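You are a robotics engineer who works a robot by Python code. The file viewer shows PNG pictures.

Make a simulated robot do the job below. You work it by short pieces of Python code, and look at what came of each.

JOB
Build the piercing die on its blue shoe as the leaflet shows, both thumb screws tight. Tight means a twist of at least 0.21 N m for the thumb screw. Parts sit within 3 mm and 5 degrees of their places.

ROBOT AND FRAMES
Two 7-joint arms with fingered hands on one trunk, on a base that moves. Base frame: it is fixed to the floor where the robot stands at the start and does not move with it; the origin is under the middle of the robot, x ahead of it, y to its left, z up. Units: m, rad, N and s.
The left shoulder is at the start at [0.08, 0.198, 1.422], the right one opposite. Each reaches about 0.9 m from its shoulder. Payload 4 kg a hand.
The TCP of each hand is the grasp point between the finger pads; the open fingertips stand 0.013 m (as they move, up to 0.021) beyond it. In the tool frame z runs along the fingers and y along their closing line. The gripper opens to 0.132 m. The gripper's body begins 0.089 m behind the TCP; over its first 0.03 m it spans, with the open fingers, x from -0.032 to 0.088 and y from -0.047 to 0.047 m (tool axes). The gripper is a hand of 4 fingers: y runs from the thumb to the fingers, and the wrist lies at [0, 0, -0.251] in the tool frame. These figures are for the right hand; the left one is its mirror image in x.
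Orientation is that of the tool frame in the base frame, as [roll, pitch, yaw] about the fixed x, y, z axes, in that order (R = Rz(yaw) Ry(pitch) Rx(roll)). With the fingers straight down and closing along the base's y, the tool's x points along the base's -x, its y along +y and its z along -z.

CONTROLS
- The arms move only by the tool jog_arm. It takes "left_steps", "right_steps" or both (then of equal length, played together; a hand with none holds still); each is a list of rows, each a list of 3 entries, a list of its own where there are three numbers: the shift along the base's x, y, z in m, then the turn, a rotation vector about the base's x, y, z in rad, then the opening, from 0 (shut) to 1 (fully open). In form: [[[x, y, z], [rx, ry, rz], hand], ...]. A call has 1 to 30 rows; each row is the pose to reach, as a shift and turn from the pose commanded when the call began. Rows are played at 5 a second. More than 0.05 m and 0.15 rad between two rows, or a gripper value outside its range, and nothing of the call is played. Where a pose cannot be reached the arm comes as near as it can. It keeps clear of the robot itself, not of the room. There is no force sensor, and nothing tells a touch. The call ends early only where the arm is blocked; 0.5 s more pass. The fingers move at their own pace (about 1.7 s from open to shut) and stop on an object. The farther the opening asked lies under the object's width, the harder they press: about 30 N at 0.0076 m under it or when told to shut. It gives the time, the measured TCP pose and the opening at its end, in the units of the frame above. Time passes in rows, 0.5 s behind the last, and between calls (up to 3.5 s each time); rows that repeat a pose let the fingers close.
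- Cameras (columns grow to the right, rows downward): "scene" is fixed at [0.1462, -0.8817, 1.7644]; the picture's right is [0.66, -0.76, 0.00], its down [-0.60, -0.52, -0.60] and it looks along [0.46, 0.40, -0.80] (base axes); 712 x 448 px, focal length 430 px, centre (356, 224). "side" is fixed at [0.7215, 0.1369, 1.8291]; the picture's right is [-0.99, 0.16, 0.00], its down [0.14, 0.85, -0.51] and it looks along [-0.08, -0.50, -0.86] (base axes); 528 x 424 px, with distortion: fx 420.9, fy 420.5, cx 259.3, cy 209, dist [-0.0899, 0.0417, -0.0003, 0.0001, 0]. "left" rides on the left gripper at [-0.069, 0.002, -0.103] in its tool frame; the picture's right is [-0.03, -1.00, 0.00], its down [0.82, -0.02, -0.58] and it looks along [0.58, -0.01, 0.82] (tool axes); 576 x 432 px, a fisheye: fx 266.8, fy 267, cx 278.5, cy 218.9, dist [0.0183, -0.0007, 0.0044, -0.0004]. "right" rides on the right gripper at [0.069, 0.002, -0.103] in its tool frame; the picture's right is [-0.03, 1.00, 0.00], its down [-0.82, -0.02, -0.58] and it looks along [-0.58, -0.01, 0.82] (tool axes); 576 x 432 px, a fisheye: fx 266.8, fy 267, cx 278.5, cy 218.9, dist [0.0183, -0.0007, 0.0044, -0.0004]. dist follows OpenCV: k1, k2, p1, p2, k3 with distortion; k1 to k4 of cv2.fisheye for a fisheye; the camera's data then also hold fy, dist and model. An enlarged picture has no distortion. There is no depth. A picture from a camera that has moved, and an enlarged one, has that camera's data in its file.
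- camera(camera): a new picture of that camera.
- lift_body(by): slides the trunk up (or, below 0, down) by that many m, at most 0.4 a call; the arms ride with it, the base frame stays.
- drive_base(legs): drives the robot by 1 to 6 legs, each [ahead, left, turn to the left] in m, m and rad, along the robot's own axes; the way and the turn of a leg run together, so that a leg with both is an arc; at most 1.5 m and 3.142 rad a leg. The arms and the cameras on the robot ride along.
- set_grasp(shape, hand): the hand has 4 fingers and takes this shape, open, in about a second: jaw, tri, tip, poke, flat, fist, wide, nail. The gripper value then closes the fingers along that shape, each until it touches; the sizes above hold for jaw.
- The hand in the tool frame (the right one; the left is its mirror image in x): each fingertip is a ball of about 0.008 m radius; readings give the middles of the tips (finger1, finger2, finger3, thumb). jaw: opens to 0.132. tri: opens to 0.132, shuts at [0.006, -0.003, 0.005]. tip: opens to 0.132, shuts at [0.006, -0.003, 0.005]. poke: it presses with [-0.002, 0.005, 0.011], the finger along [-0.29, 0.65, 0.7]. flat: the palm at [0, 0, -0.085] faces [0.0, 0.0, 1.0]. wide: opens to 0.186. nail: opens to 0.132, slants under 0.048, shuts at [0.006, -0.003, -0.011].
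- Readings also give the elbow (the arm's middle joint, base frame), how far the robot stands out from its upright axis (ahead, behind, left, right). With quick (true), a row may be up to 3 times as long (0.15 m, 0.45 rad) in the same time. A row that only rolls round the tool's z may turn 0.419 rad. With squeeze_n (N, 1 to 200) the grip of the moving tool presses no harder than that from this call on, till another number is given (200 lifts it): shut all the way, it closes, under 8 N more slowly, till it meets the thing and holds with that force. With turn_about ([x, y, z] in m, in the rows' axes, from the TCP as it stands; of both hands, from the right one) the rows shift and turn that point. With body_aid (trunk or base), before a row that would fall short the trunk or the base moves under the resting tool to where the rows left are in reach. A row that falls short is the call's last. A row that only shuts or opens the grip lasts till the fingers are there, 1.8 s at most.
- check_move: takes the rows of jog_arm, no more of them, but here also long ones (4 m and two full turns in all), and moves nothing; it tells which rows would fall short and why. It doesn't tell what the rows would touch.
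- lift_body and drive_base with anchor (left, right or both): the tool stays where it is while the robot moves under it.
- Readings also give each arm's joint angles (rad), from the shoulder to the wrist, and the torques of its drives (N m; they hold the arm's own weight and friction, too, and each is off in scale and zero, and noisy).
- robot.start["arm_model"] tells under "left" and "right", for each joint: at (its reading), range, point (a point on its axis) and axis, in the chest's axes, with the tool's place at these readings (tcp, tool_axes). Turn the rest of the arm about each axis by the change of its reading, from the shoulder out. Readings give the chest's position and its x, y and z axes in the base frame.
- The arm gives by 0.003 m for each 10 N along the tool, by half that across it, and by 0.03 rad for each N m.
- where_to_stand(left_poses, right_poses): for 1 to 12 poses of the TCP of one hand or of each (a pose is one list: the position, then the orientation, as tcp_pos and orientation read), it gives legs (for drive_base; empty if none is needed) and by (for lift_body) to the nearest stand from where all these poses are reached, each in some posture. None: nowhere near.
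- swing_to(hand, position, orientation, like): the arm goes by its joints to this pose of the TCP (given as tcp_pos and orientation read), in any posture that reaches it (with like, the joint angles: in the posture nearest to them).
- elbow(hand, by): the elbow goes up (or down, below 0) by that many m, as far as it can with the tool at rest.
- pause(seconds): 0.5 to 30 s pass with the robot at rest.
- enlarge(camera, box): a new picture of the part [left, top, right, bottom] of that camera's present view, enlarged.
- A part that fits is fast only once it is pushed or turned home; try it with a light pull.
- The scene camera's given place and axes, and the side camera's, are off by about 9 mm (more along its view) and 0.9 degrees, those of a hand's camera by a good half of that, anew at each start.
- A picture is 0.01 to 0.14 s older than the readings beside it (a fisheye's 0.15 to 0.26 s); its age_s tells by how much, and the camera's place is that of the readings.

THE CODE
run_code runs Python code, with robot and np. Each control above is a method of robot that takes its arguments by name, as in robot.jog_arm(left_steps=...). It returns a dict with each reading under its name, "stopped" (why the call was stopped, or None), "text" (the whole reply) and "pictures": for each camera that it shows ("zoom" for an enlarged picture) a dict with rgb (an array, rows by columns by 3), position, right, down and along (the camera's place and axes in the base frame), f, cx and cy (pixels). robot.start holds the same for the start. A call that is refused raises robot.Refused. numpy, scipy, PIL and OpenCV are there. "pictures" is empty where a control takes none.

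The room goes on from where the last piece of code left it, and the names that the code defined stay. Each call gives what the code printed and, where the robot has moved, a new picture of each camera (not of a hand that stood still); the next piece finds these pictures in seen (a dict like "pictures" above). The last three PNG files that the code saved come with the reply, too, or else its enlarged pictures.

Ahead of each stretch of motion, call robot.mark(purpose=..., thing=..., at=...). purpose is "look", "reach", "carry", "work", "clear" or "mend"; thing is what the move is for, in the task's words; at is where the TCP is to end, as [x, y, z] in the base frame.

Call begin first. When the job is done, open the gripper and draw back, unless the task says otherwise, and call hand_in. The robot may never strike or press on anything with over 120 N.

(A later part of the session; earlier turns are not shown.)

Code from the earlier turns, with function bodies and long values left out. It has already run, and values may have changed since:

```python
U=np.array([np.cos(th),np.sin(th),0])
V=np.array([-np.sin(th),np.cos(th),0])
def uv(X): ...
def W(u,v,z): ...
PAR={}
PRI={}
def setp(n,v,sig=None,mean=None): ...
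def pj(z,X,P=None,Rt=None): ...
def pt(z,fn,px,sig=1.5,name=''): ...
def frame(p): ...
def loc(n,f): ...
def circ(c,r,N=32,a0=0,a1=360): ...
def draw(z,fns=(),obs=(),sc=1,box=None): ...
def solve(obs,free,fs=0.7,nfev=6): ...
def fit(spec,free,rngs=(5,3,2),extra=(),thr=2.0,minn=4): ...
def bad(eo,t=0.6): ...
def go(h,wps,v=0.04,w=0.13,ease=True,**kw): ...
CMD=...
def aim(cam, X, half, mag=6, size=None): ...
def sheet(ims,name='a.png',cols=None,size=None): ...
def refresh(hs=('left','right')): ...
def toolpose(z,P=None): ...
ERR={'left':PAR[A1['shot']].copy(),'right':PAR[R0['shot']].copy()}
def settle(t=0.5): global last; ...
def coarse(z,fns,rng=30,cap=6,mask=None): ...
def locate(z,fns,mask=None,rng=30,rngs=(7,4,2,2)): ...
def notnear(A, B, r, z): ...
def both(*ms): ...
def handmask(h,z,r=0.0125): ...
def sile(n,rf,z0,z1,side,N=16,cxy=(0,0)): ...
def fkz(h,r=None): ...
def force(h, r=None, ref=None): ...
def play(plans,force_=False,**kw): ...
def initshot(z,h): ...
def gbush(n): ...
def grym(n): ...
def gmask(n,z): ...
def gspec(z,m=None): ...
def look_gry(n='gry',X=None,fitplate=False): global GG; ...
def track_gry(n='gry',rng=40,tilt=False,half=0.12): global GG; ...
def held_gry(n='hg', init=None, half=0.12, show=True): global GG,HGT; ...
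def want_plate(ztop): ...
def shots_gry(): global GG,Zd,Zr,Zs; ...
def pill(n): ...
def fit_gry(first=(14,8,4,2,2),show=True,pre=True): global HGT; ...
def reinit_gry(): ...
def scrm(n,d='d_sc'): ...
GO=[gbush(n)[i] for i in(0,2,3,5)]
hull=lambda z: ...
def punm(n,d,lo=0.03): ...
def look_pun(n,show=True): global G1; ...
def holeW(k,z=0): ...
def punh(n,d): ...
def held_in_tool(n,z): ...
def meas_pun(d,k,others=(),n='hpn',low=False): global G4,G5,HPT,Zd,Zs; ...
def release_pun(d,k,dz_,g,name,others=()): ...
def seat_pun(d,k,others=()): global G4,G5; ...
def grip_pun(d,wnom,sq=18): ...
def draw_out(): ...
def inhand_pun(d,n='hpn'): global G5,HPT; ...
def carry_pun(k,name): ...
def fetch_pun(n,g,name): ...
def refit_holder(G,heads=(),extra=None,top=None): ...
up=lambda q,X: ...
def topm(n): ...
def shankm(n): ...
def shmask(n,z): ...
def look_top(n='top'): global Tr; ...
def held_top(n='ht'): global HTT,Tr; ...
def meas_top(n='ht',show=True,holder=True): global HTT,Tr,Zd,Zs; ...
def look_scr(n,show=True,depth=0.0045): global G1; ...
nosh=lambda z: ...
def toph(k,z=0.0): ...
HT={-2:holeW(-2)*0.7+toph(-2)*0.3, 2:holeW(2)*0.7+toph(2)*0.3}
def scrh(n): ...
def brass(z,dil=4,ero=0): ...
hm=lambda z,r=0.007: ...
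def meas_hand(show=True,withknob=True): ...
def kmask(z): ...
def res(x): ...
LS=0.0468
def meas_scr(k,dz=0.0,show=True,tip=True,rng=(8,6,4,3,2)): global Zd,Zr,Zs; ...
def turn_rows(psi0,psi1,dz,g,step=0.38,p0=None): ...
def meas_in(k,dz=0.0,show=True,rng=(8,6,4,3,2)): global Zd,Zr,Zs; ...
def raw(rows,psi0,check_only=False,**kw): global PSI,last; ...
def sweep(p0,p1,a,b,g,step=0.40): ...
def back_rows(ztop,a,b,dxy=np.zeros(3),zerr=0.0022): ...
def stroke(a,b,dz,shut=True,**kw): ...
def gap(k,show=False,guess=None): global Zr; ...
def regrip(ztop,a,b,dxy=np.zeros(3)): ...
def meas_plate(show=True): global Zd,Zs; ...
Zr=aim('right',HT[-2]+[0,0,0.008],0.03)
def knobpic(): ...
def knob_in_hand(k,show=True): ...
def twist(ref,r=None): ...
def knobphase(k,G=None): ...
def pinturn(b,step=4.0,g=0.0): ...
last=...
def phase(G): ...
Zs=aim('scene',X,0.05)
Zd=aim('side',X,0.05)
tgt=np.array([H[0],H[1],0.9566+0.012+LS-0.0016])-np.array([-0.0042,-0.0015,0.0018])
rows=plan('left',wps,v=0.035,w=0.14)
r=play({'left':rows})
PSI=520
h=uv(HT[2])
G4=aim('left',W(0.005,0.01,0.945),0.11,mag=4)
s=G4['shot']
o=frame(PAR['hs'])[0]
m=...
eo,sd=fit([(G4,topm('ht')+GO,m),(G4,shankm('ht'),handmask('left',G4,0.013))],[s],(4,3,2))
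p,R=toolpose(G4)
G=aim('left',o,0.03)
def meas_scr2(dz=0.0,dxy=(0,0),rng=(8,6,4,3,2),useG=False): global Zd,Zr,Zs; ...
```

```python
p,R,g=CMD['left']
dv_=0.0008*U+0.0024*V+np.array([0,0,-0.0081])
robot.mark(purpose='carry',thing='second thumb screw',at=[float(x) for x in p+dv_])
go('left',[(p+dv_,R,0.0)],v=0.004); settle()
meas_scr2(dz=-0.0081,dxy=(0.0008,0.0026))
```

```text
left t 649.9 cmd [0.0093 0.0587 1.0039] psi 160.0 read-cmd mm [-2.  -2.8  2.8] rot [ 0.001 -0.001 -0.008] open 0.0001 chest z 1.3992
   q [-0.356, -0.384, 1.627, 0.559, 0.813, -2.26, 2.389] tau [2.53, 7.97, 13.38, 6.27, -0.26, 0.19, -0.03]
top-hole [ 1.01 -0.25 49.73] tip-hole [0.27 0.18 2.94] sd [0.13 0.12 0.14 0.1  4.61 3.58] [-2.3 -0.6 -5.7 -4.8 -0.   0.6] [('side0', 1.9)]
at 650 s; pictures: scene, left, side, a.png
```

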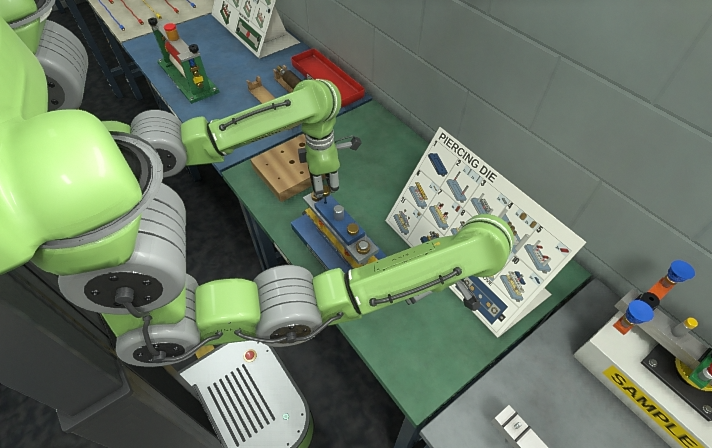

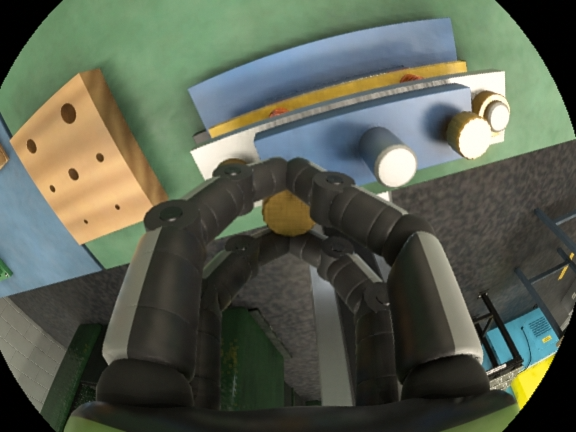

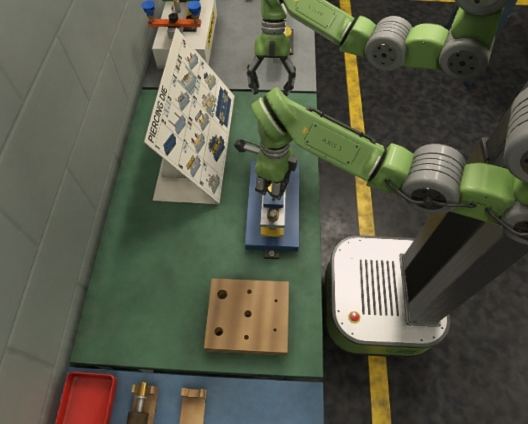

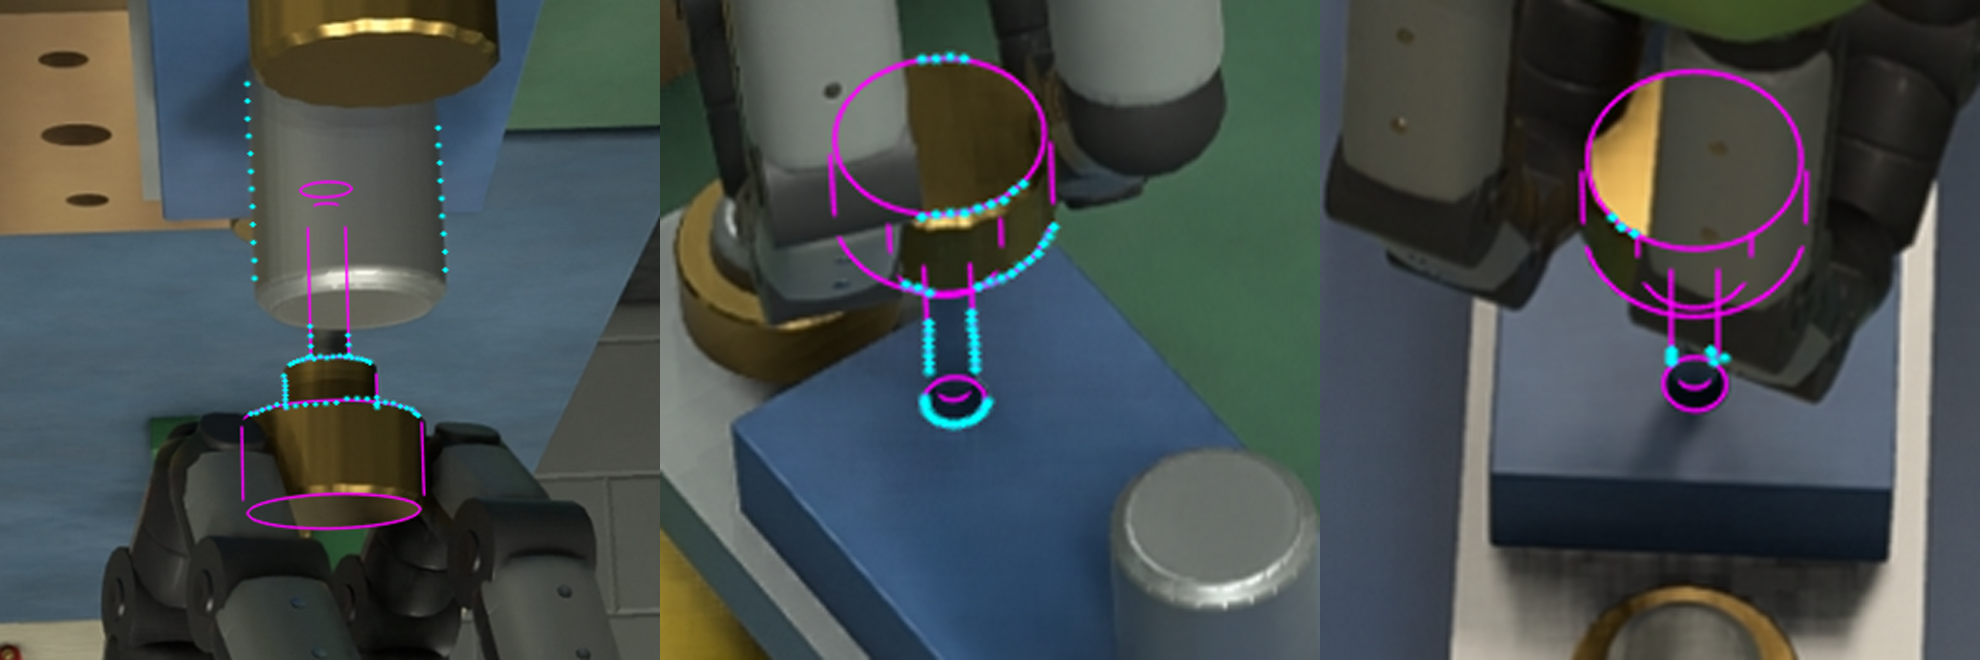

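```python
p,R,g=CMD['left']; ref0=last; z0=fkz('left')
l=-0.0003*U-0.0001*V
robot.mark(purpose='carry',thing='second thumb screw',at=[float(x) for x in p+l+[0,0,-0.0235]])
rows=[(p+l+[0,0,-z],R,0.0) for z in (0.002,0.005,0.009,0.013,0.017,0.020,0.022,0.0235)]
r=play({'left':rows}); print('fk',np.round((fkz('left')-z0)*1000,1),'F',np.round(force('left',ref=ref0),1),r['left_fingertips'])
settle(); SCR_IN=[-2,2]; meas_in(2,dz=-0.022,rng=(12,8,6,4,3,2))
```

```text
left t 652.1 cmd [0.009  0.0586 0.9804] psi 160.0 read-cmd mm [-2.6 -2.9  9.5] rot [-0.001 -0.006 -0.009] open 0.0001 chest z 1.4008
   q [-0.354, -0.377, 1.576, 0.572, 0.777, -2.203, 2.351] tau [2.42, 1.99, 4.67, 0.91, -0.2, 1.08, -0.04]
fk [  2.    0.1 -17.4] F [-9.4  2.8 23.6] [[-0.0182, 0.0049, 0.0045], [0.018, 0.0019, 0.0043], [0.0177, -0.0043, 0.004], [-0.0195, -0.0034, 0.0042]]
top-hole [ 0.3  -0.41 24.67] gap under neck 2.89 sd [0.44 0.6  0.82] []
at 653 s; pictures: scene, left, side, a.png
```

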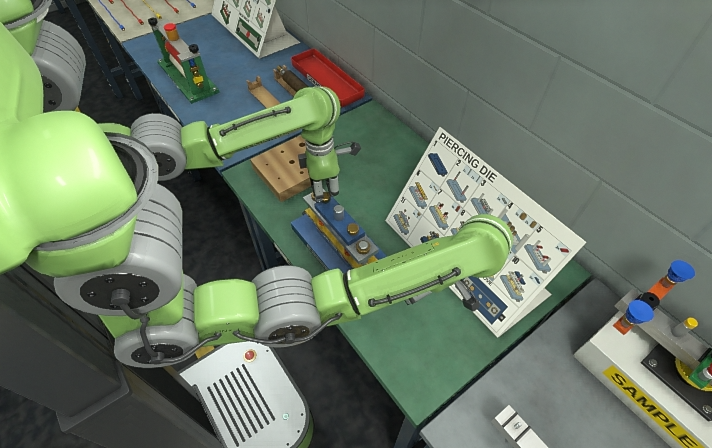

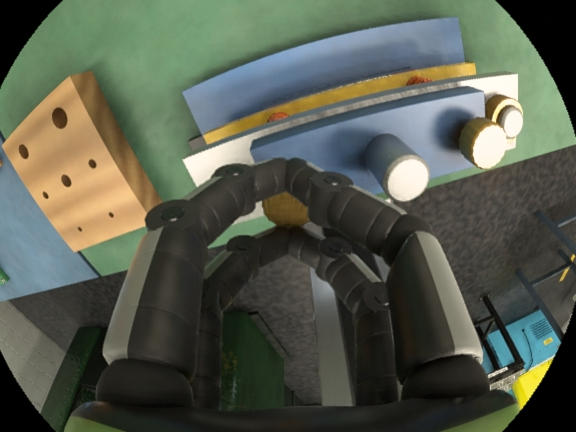

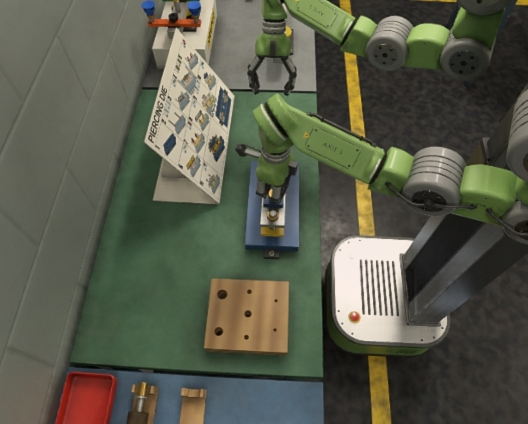

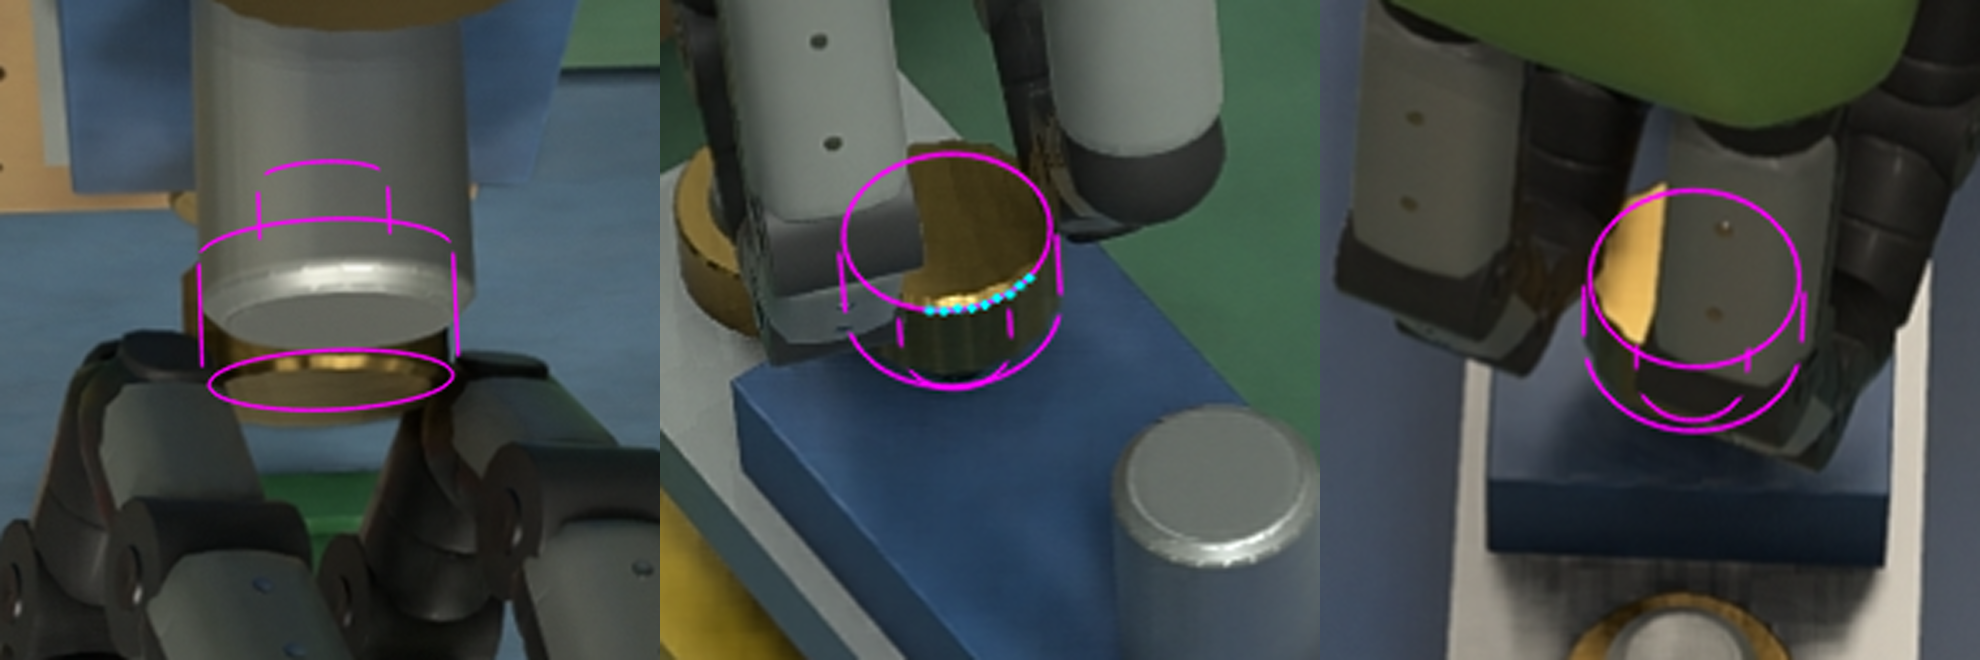

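```python
p,R,g=CMD['left']
robot.mark(purpose='mend',thing='second thumb screw',at=[float(x) for x in p+[0,0,0.008]])
r=raw([(p+[0,0,0.004],520,0.0),(p+[0,0,0.008],524,0.016),(p+[0,0,0.008],532,0.018)],520); print(r['left_fingertips'],np.round(force('left',ref=ref0),1))
settle(); PAR['hs'][2]=0.9566+0.0218+0.006
meas_in(2,rng=(12,8,6,4,3,2))
refresh(('left',)); G=aim('left',frame(PAR['hs'])[0],0.035); initshot(G,'left')
sheet([draw(G,scrm('hs'))],'b.png',1,700)
```

```text
left t 654.3 cmd [0.009  0.0586 0.9884] psi 172.0 read-cmd mm [-2.7 -1.2  1.3] rot [ 0.004 -0.    -0.011] open 0.0189 chest z 1.3999
   q [-0.353, -0.393, 1.618, 0.531, 0.764, -2.185, 2.545] tau [2.49, 6.7, 13.59, 6.12, -0.23, 0.16, 0.0]
[[-0.0178, 0.0159, 0.0057], [0.0183, 0.0164, 0.0049], [0.0178, -0.0169, 0.0045], [-0.0185, -0.0169, 0.0056]] [ 0.9 -0.7 -0.1]
top-hole [ 0.07 -0.41 26.74] gap under neck 4.97 sd [0.11 0.13 0.22] []
at 655 s; pictures: scene, left, side, a.png, b.png
```

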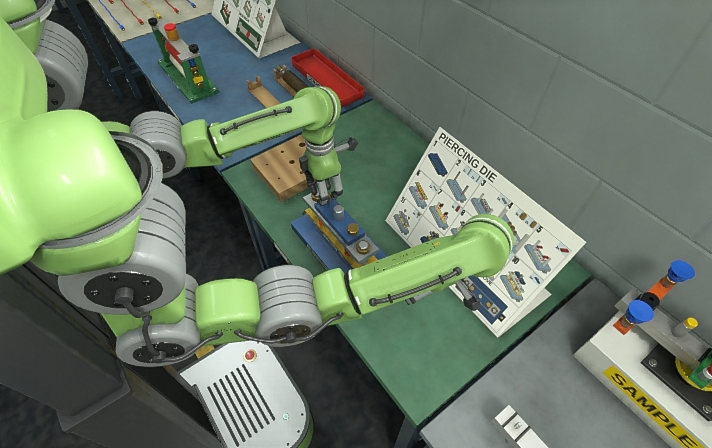

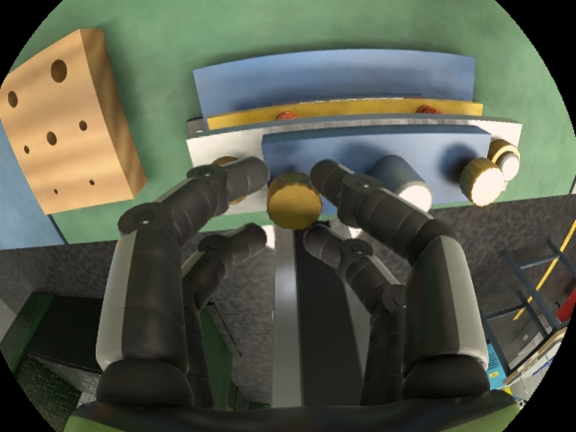

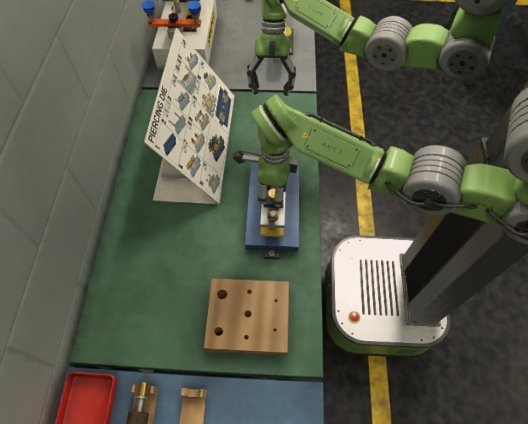

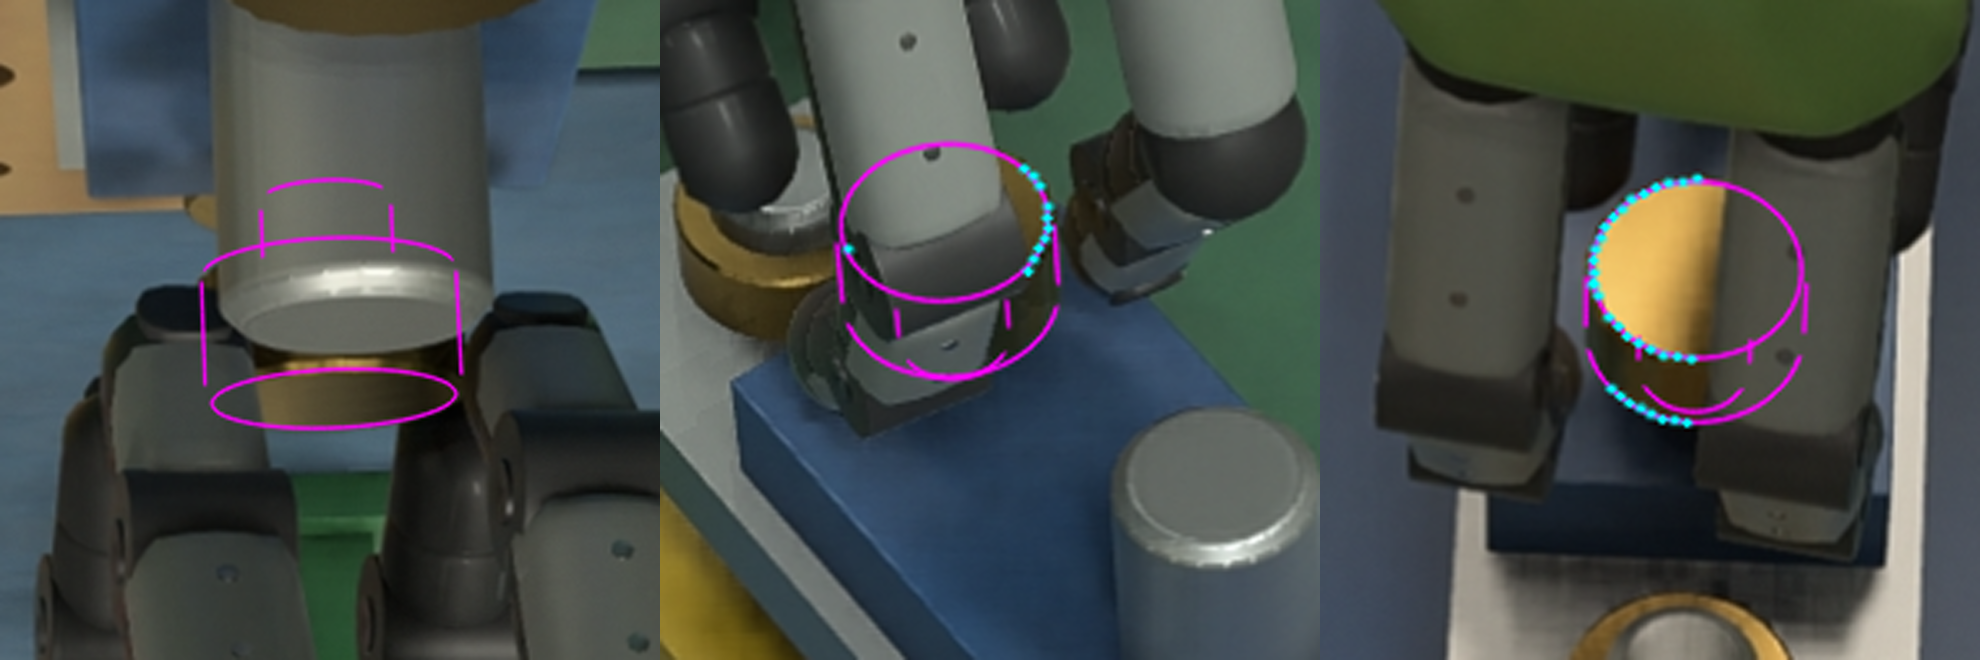

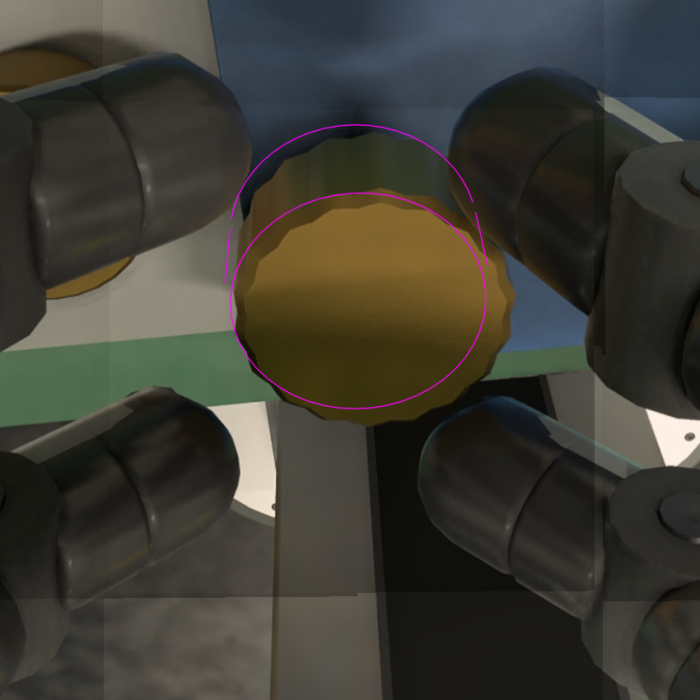

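```python
def knob_in_hand2(z,show=True):
    refresh(('left',))
    h=uv(HT[2]); setp('hs',[h[0],h[1]-0.0002,z,0.2147,0,0],[0.0005,0.0005,0.0003,0.0001,0.001,0.001])
    G=aim('left',frame(PAR['hs'])[0]-[0,0,0.005],0.035); initshot(G,'left'); s=G['shot']
    M=scrm('hs')[:2]; m=handmask('left',G,0.009)
    PAR[s]=ERR['left'].copy(); PRI[s]=(PAR[s].copy(),np.array([0.002]*3+[0.003,0.003,0.0007]))
    d_,X=coarse(G,M,60,mask=m); Xm=X.mean(0)
    solve([pt(G,lambda P,c:Xm,pj(G,Xm)+d_,0.5)],[s])
    e,sd=fit([(G,M,m)],[s],(10,6,4))
    ERR['left']=PAR[s].copy(); ht_=held_in_tool('hs',G)
    print('ERR',np.round(ERR['left']*1000,1),'knob top in tool',np.round(ht_[0]*1000,2))
    if show: sheet([draw(G,M,e)],'a.png',1,700)
    return ht_[0]
ERR['left']=np.array([0.003,0.0,-0.008,-0.0042,-0.0008,0.0013])
kt=knob_in_hand2(0.9834)
p,R,g=CMD['left']
print(np.round(uv(p+R@np.array([kt[0],kt[1],0]))*1000,1))
for b in (192,200,235): print(b,raw(sweep(p,p,532,b,0.0),532,True)[:300])
```

```text
ERR [ 3.   0.  -8.  -4.6 -0.6  0.5] knob top in tool [-0.53 -3.26  5.52]
[  9.1  55.3 988.4]
192 every row is in reach
200 every row is in reach
235 every row is in reach
at 655 s; pictures: scene, side, a.png
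```

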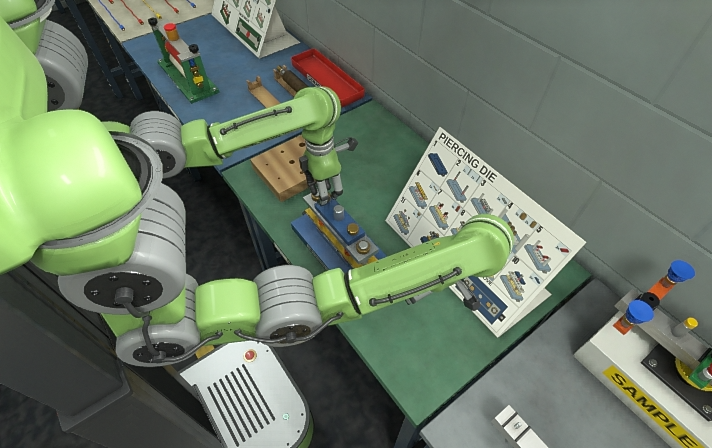

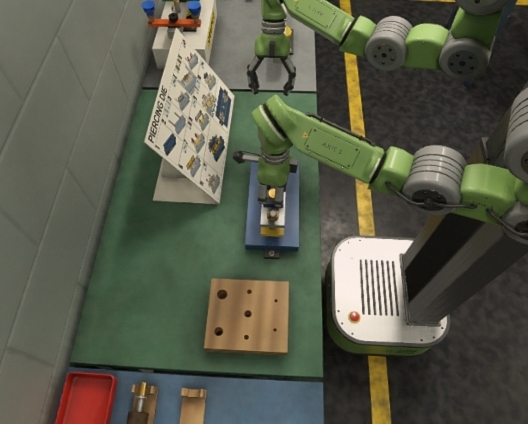

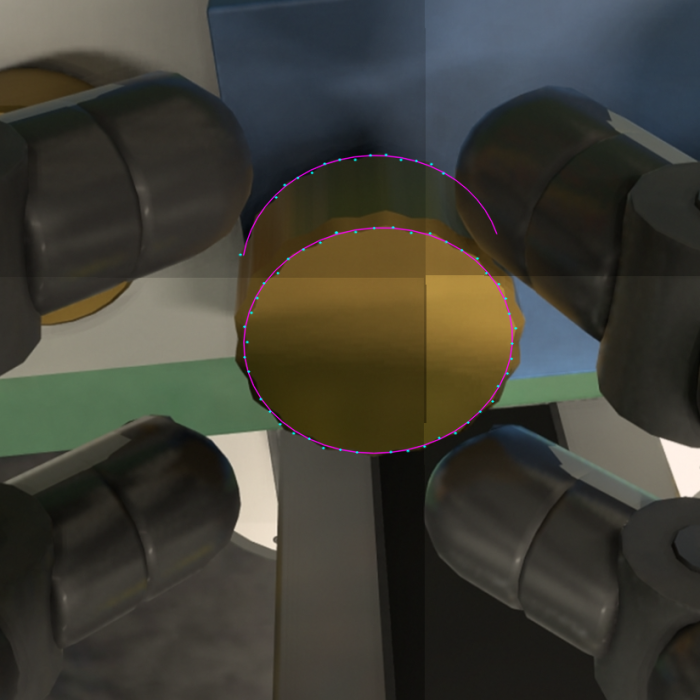

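```python
p,R,g=CMD['left']
q=W(0.0091,0.0555,0.9809); mid=q.copy(); mid[2]=0.987
robot.mark(purpose='reach',thing='second thumb screw',at=[float(x) for x in q])
r=raw([(mid,532,0.018),((mid+q)/2,532,0.017),(q,532,0.016)],532)
kt=knob_in_hand2(0.9834,False)
assert np.hypot(kt[0],kt[1])<0.0013 and kt[2]<0
robot.mark(purpose='work',thing='second thumb screw',at=[float(x) for x in q+[0,0,-0.002]])
stroke(532,194,-0.002,squeeze_n=20); print(np.round(force('left',ref=ref0),1))
settle(); meas_in(2,dz=-0.001)
```

```text
left t 655.9 cmd [0.0091 0.0555 0.9809] psi 172.0 read-cmd mm [-2.5 -1.6  1.1] rot [ 0.004 -0.    -0.011] open 0.0151 chest z 1.3999
   q [-0.361, -0.384, 1.597, 0.527, 0.75, -2.162, 2.539] tau [2.31, 6.8, 13.46, 6.36, -0.26, 0.17, 0.0]
ERR [ 3.  -0.  -8.  -4.4 -1.   1.3] knob top in tool [ 0.26  0.11 -1.16]
left t 660.7 cmd [0.0091 0.0555 0.9789] psi 194.0 read-cmd mm [-2.9 -0.7  1.6] rot [ 0.006  0.    -0.016] open 0.0 chest z 1.4016
   q [-0.361, -0.086, 0.803, 1.306, 1.168, -2.73, -2.946] tau [2.71, 9.14, 11.3, 5.87, -0.18, 0.31, -0.04]
0.0 [[-0.0175, 0.0058, 0.0038], [0.0174, 0.0033, 0.0035], [0.018, -0.0063, 0.0042], [-0.0188, -0.0038, 0.0039]]
[-14.3   3.7  11.7]
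top-hole [-0.04 -0.19 25.95] gap under neck 4.18 sd [0.3  0.16 0.18] []
at 661 s; pictures: scene, left, side, a.png
```

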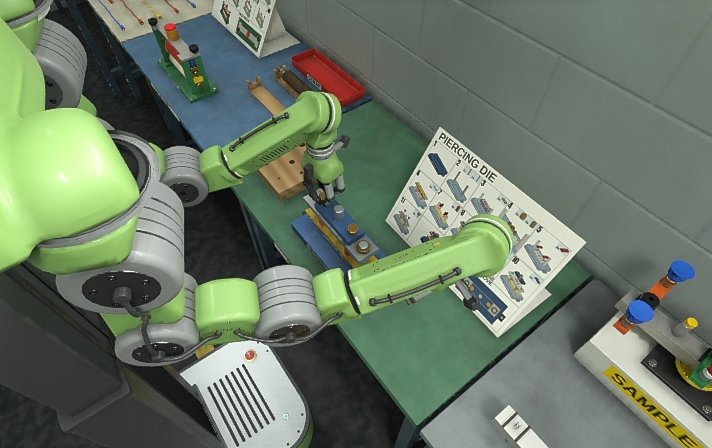

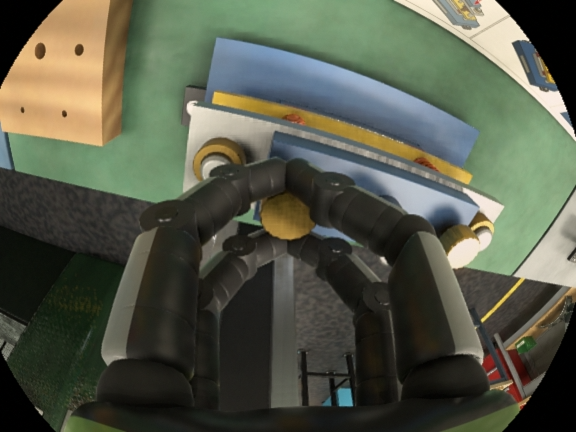

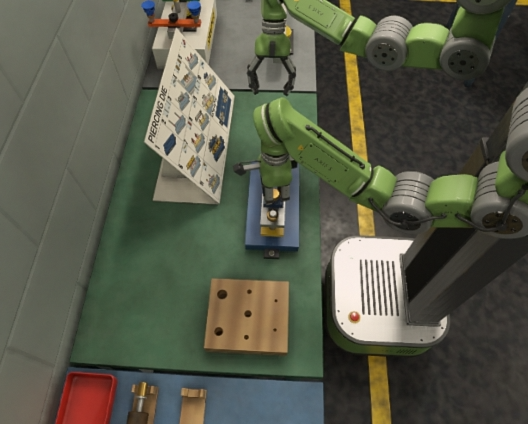

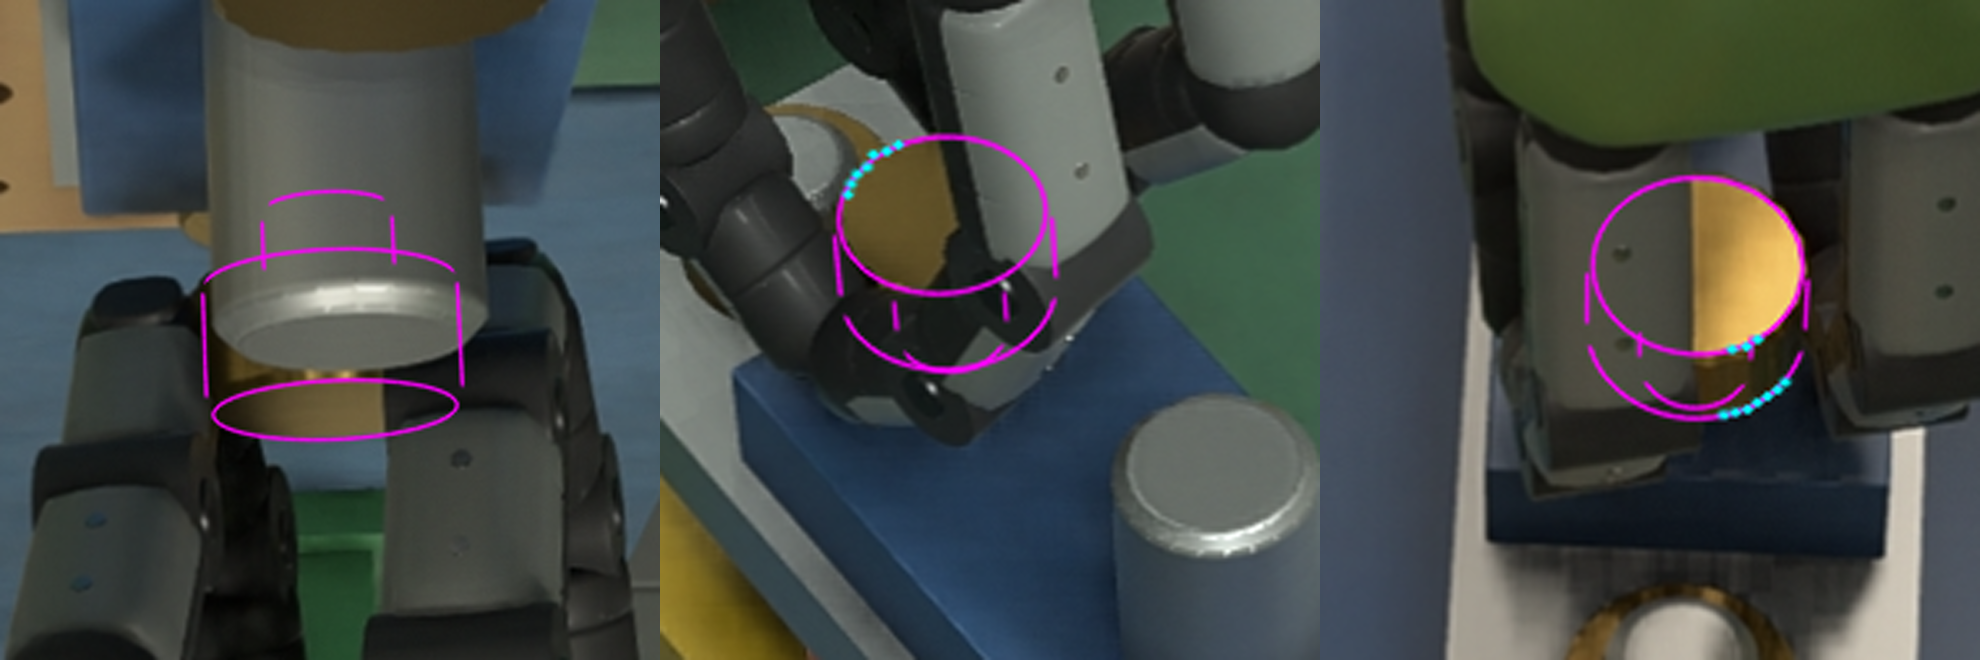

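```python
g2=0.0041
for i in range(3):
    robot.mark(purpose='work',thing='second thumb screw',at=[float(x) for x in CMD['left'][0]])
    regrip(0.9566+PAR['d_sc'][4]+g2,PSI,532)
    kt=knob_in_hand2(0.9566+PAR['d_sc'][4]+g2,False)
    if np.hypot(kt[0],kt[1])>0.0016: print('off centre'); break
    stroke(532,194,-0.0018); g2-=0.00094
    if last['left_joint torques'][6]<-0.13: break
PAR['hs'][2]=0.9566+PAR['d_sc'][4]+g2; meas_in(2)
```

```text
left t 666.3 cmd [0.0091 0.0555 0.9798] psi 172.0 read-cmd mm [-0.7  0.2  1.5] rot [ 0.002  0.006 -0.011] open 0.0156 chest z 1.4012
   q [-0.358, -0.391, 1.66, 0.429, 0.721, -2.105, 2.503] tau [2.23, 6.62, 13.32, 6.2, -0.28, 0.17, -0.02]
0.0156 [[-0.0177, 0.0172, 0.0058], [0.0187, 0.0157, 0.0051], [0.0185, -0.0168, 0.0048], [-0.0182, -0.0165, 0.0043]]
ERR [ 2.9 -0.3 -8.  -6.3 -0.3  2.1] knob top in tool [-1.76  0.12 -0.56]
off centre
top-hole [ 0.51 -0.42 25.99] gap under neck 4.22 sd [0.1  0.12 0.21] []
at 666 s; pictures: scene, left, side, a.png
```

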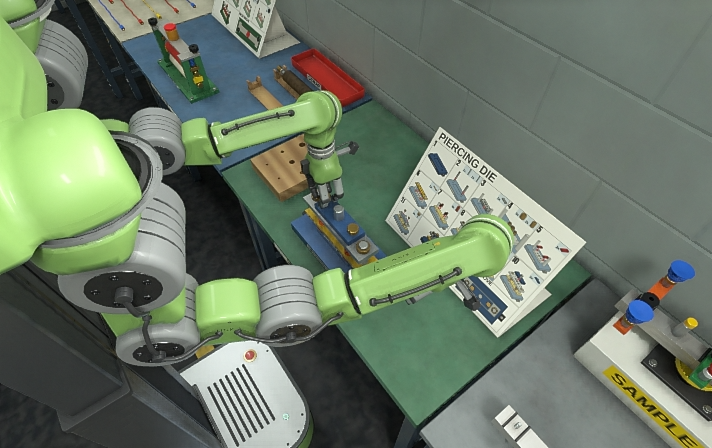

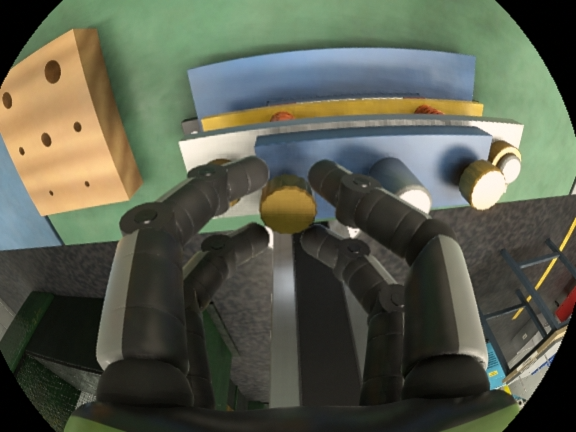

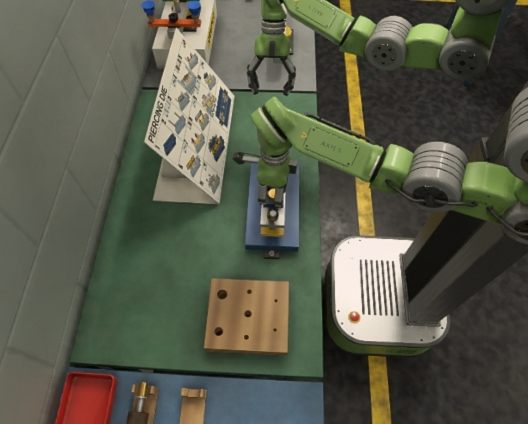

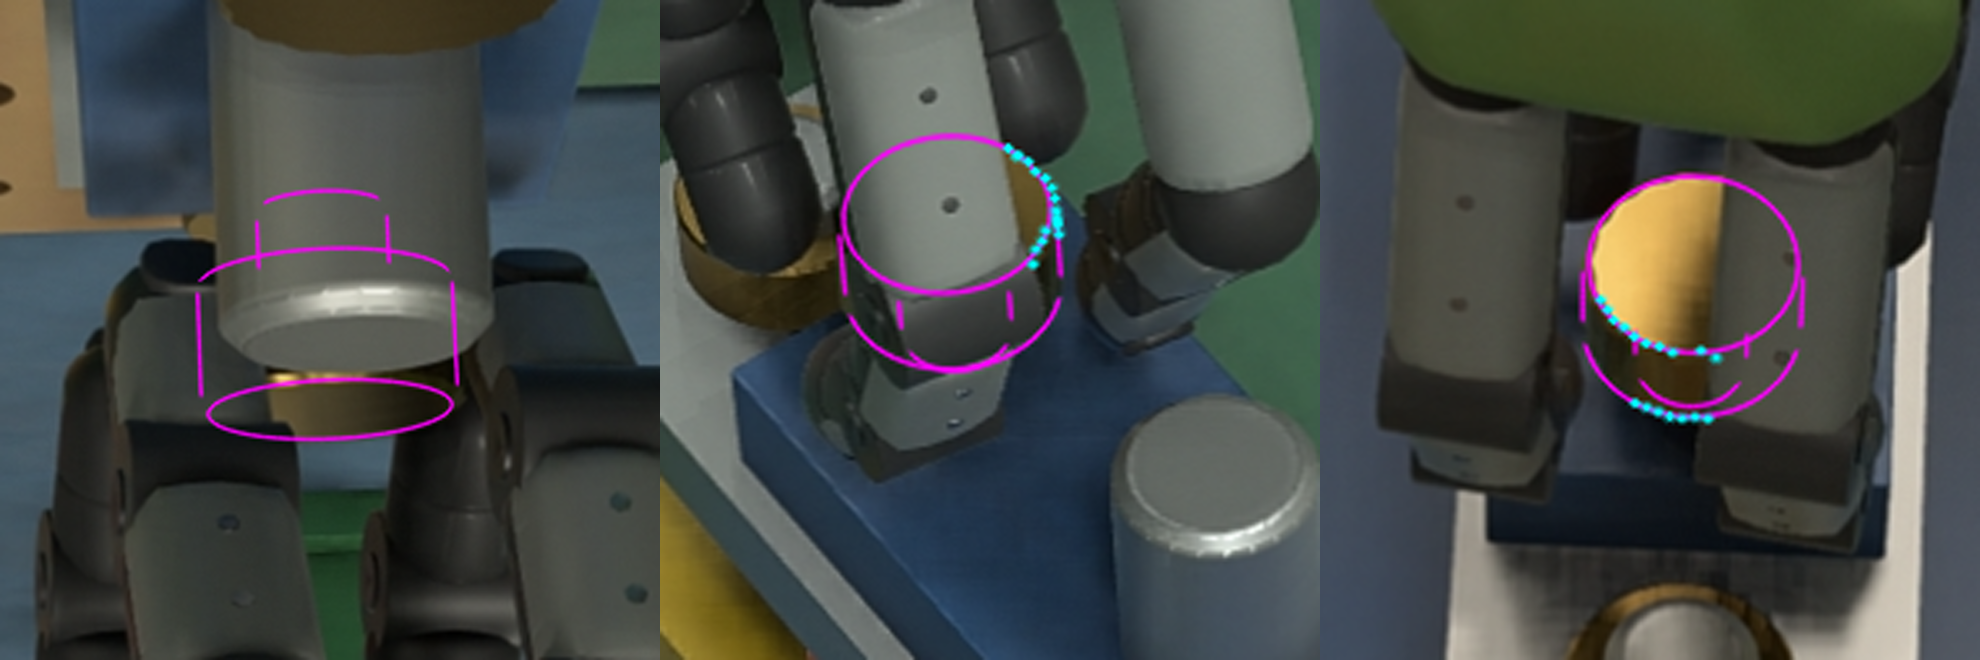

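```python
def stroke2(a,b,dz,kt,**kw):
    p,R,_=CMD['left']; c=R@np.array([kt[0],kt[1]-0.0002,0])*0.5; c[2]=-max(0,kt[2]+0.0012)*0.7
    q=p+c
    rows=[(q,a,0.0),(q,a,0.0)]+sweep(q,q+[0,0,dz],a,b,0.0,step=0.38)
    r=raw(rows,a,**kw); print(r['left_opening'],r['left_fingertips']); return r
for i in range(3):
    robot.mark(purpose='work',thing='second thumb screw',at=[float(x) for x in CMD['left'][0]])
    if i:
        regrip(0.9566+PAR['d_sc'][4]+g2-0.0003,PSI,532)
        kt=knob_in_hand2(0.9566+PAR['d_sc'][4]+g2,False)
        if np.hypot(kt[0],kt[1])>0.0025: print('off centre'); break
    stroke2(532,194,-0.0016,kt); g2-=0.00094
    if last['left_joint torques'][6]<-0.13: break
PAR['hs'][2]=0.9566+PAR['d_sc'][4]+g2; meas_in(2)
```

```text
left t 671.0 cmd [0.01   0.0553 0.9777] psi 194.0 read-cmd mm [-3.2 -1.1  0.7] rot [ 0.004 -0.005 -0.014] open 0.0 chest z 1.4001
   q [-0.363, -0.091, 0.815, 1.295, 1.15, -2.709, -2.96] tau [2.42, 10.47, 13.79, 6.69, -0.15, 0.67, 0.02]
0.0 [[-0.018, 0.0066, 0.0048], [0.0173, 0.0037, 0.0038], [0.0182, -0.0059, 0.0051], [-0.0183, -0.0042, 0.0042]]
left t 676.2 cmd [0.01   0.0553 0.9785] psi 172.0 read-cmd mm [-2.5 -2.7  2.4] rot [ 0.003  0.    -0.007] open 0.0162 chest z 1.3998
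   q [-0.363, -0.394, 1.663, 0.431, 0.714, -2.098, 2.506] tau [2.35, 6.52, 13.24, 6.31, -0.32, 0.21, -0.04]
0.0162 [[-0.0181, 0.0159, 0.005], [0.017, 0.0156, 0.0058], [0.018, -0.0157, 0.005], [-0.0176, -0.0167, 0.0049]]
ERR [ 2.8 -0.3 -8.  -6.9 -0.   2.3] knob top in tool [-1.53  0.1  -0.66]
left t 680.9 cmd [0.0107 0.0552 0.9766] psi 194.0 read-cmd mm [-4.6 -1.1  0.1] rot [ 0.003 -0.001 -0.015] open 0.0 chest z 1.3996
   q [-0.36, -0.11, 0.864, 1.246, 1.117, -2.665, -3.002] tau [2.09, 9.17, 12.31, 6.26, -0.22, 0.6, -0.03]
0.0 [[-0.018, 0.0066, 0.0038], [0.0181, 0.0054, 0.0042], [0.0174, -0.0059, 0.0044], [-0.0187, -0.0052, 0.0042]]
left t 686.2 cmd [0.0107 0.0552 0.9776] psi 172.0 read-cmd mm [-1.8 -0.3  1.2] rot [-0.001 -0.001 -0.009] open 0.0173 chest z 1.3997
   q [-0.358, -0.394, 1.662, 0.428, 0.709, -2.086, 2.496] tau [2.38, 6.87, 13.32, 6.23, -0.3, 0.15, -0.02]
0.0173 [[-0.0184, 0.0167, 0.005], [0.0182, 0.0156, 0.0053], [0.0178, -0.016, 0.004], [-0.0178, -0.0168, 0.0056]]
ERR [ 2.9 -0.5 -8.  -5.  -0.8  1.5] knob top in tool [ 1.32  0.23 -1.53]
left t 691.2 cmd [0.0101 0.0553 0.976 ] psi 194.0 read-cmd mm [-3.3 -1.3  1. ] rot [ 0.001 -0.004 -0.012] open 0.0 chest z 1.3999
   q [-0.361, -0.117, 0.867, 1.25, 1.107, -2.655, -3.005] tau [1.91, 10.34, 13.39, 6.95, 0.1, 0.89, -0.04]
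0.0 [[-0.0184, 0.0051, 0.0049], [0.0178, 0.0041, 0.0058], [0.0191, -0.0066, 0.0035], [-0.0187, -0.0041, 0.0043]]
top-hole [ 1.14 -0.41 23.05] gap under neck 1.28 sd [0.16 0.13 0.1 ] []
at 691 s; pictures: scene, left, side, a.png
```

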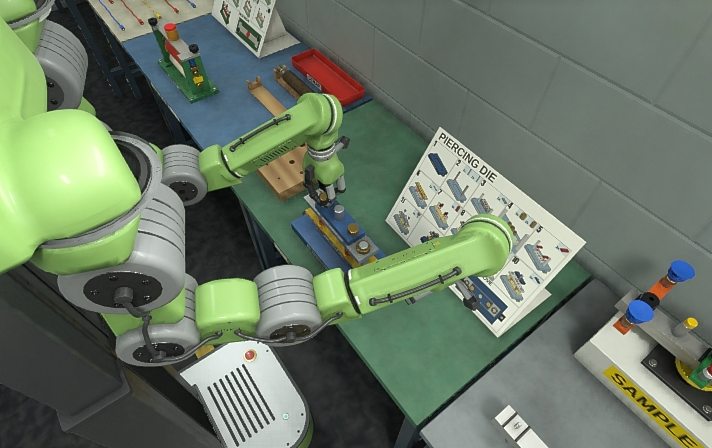

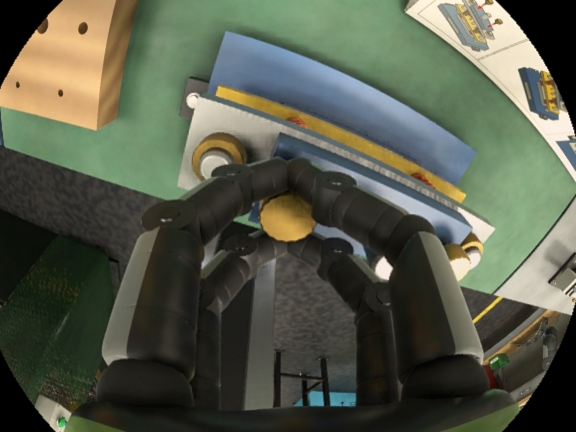

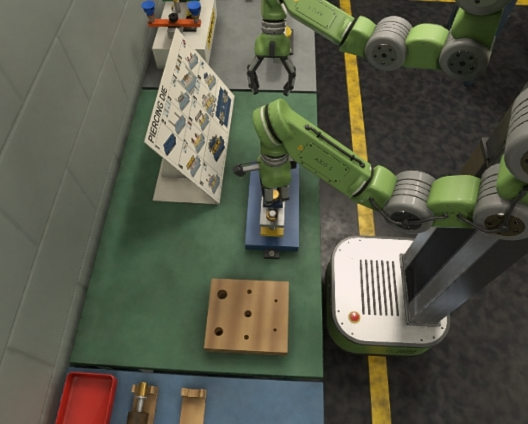

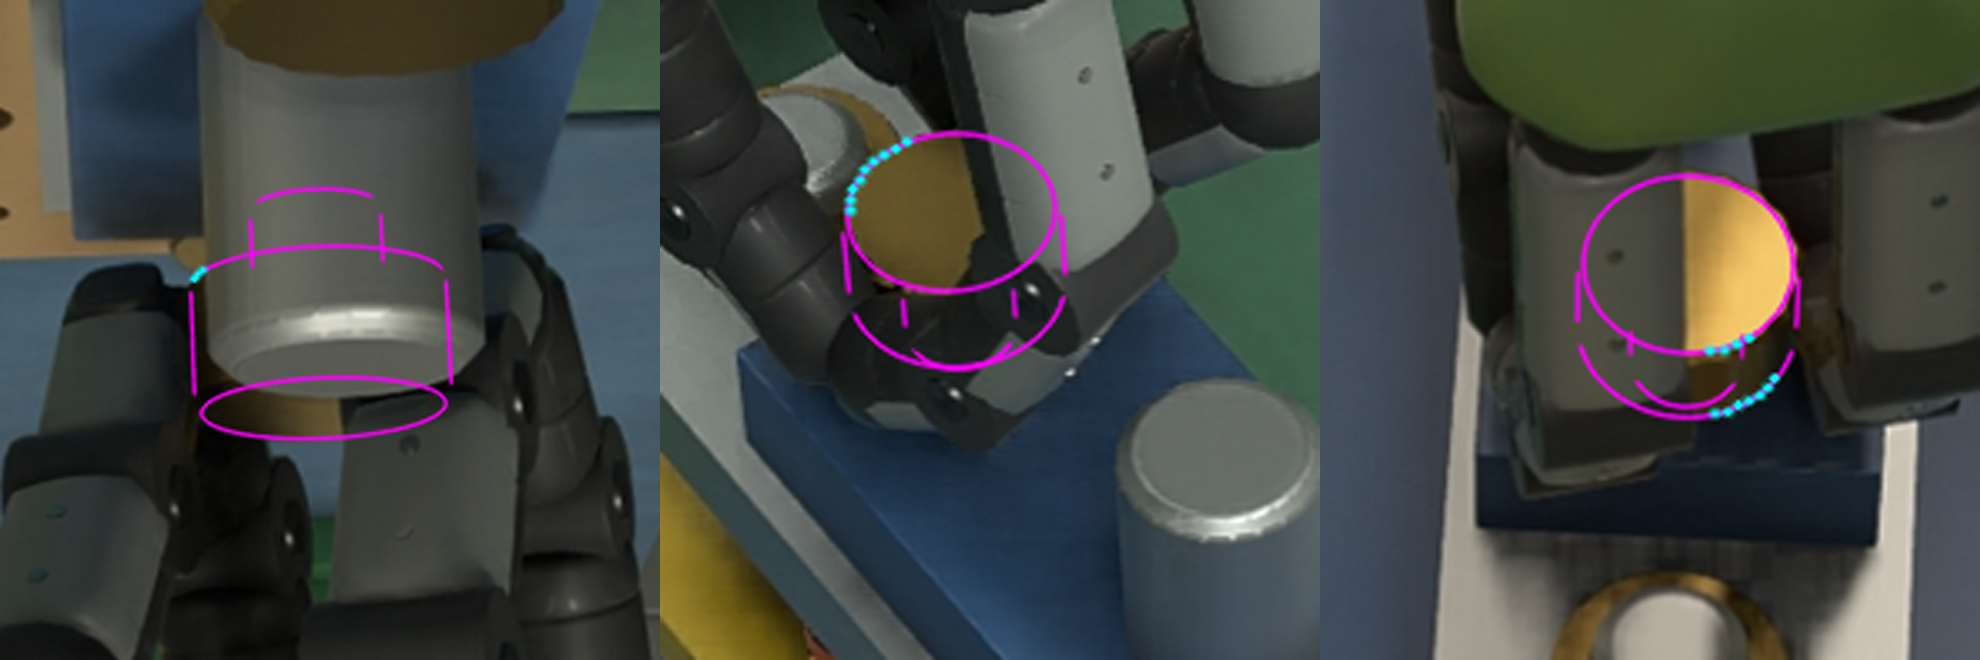

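```python
robot.mark(purpose='work',thing='second thumb screw',at=[float(x) for x in CMD['left'][0]])
g2=0.0012
regrip(0.9566+PAR['d_sc'][4]+g2-0.0002,PSI,532,dxy=-0.0003*U)
kt=knob_in_hand2(0.9566+PAR['d_sc'][4]+g2,False)
assert np.hypot(kt[0],kt[1])<0.0025
stroke2(532,306,-0.0012,kt*[0.6,0.6,1])
for b in (250,194):
    if last['left_joint torques'][6]<-0.13: break
    stroke(PSI,b,-0.00015,shut=False)
PAR['hs'][2]=0.9566+PAR['d_sc'][4]+0.0004; meas_in(2)
```

```text
left t 696.3 cmd [0.0098 0.0553 0.9767] psi 172.0 read-cmd mm [-3.  -0.7  2.1] rot [-0.006 -0.001 -0.006] open 0.0169 chest z 1.3984
   q [-0.358, -0.4, 1.662, 0.436, 0.714, -2.089, 2.499] tau [2.82, 6.66, 13.05, 6.28, -0.3, 0.17, -0.03]
0.0169 [[-0.018, 0.0157, 0.0053], [0.0178, 0.0155, 0.0049], [0.0178, -0.016, 0.0045], [-0.0181, -0.0161, 0.0051]]
ERR [ 2.9 -0.5 -8.  -8.4  0.1  1.4] knob top in tool [-3.19  0.62 -1.49]
Traceback (most recent call last):
  File "code359", line 5, in <module>
    assert np.hypot(kt[0],kt[1])<0.0025
           ^^^^^^^^^^^^^^^^^^^^^^^^^^^^
AssertionError
at 696 s; pictures: scene, left, side, 7739_zoom.png, 7740_zoom.png, 7741_zoom.png
```

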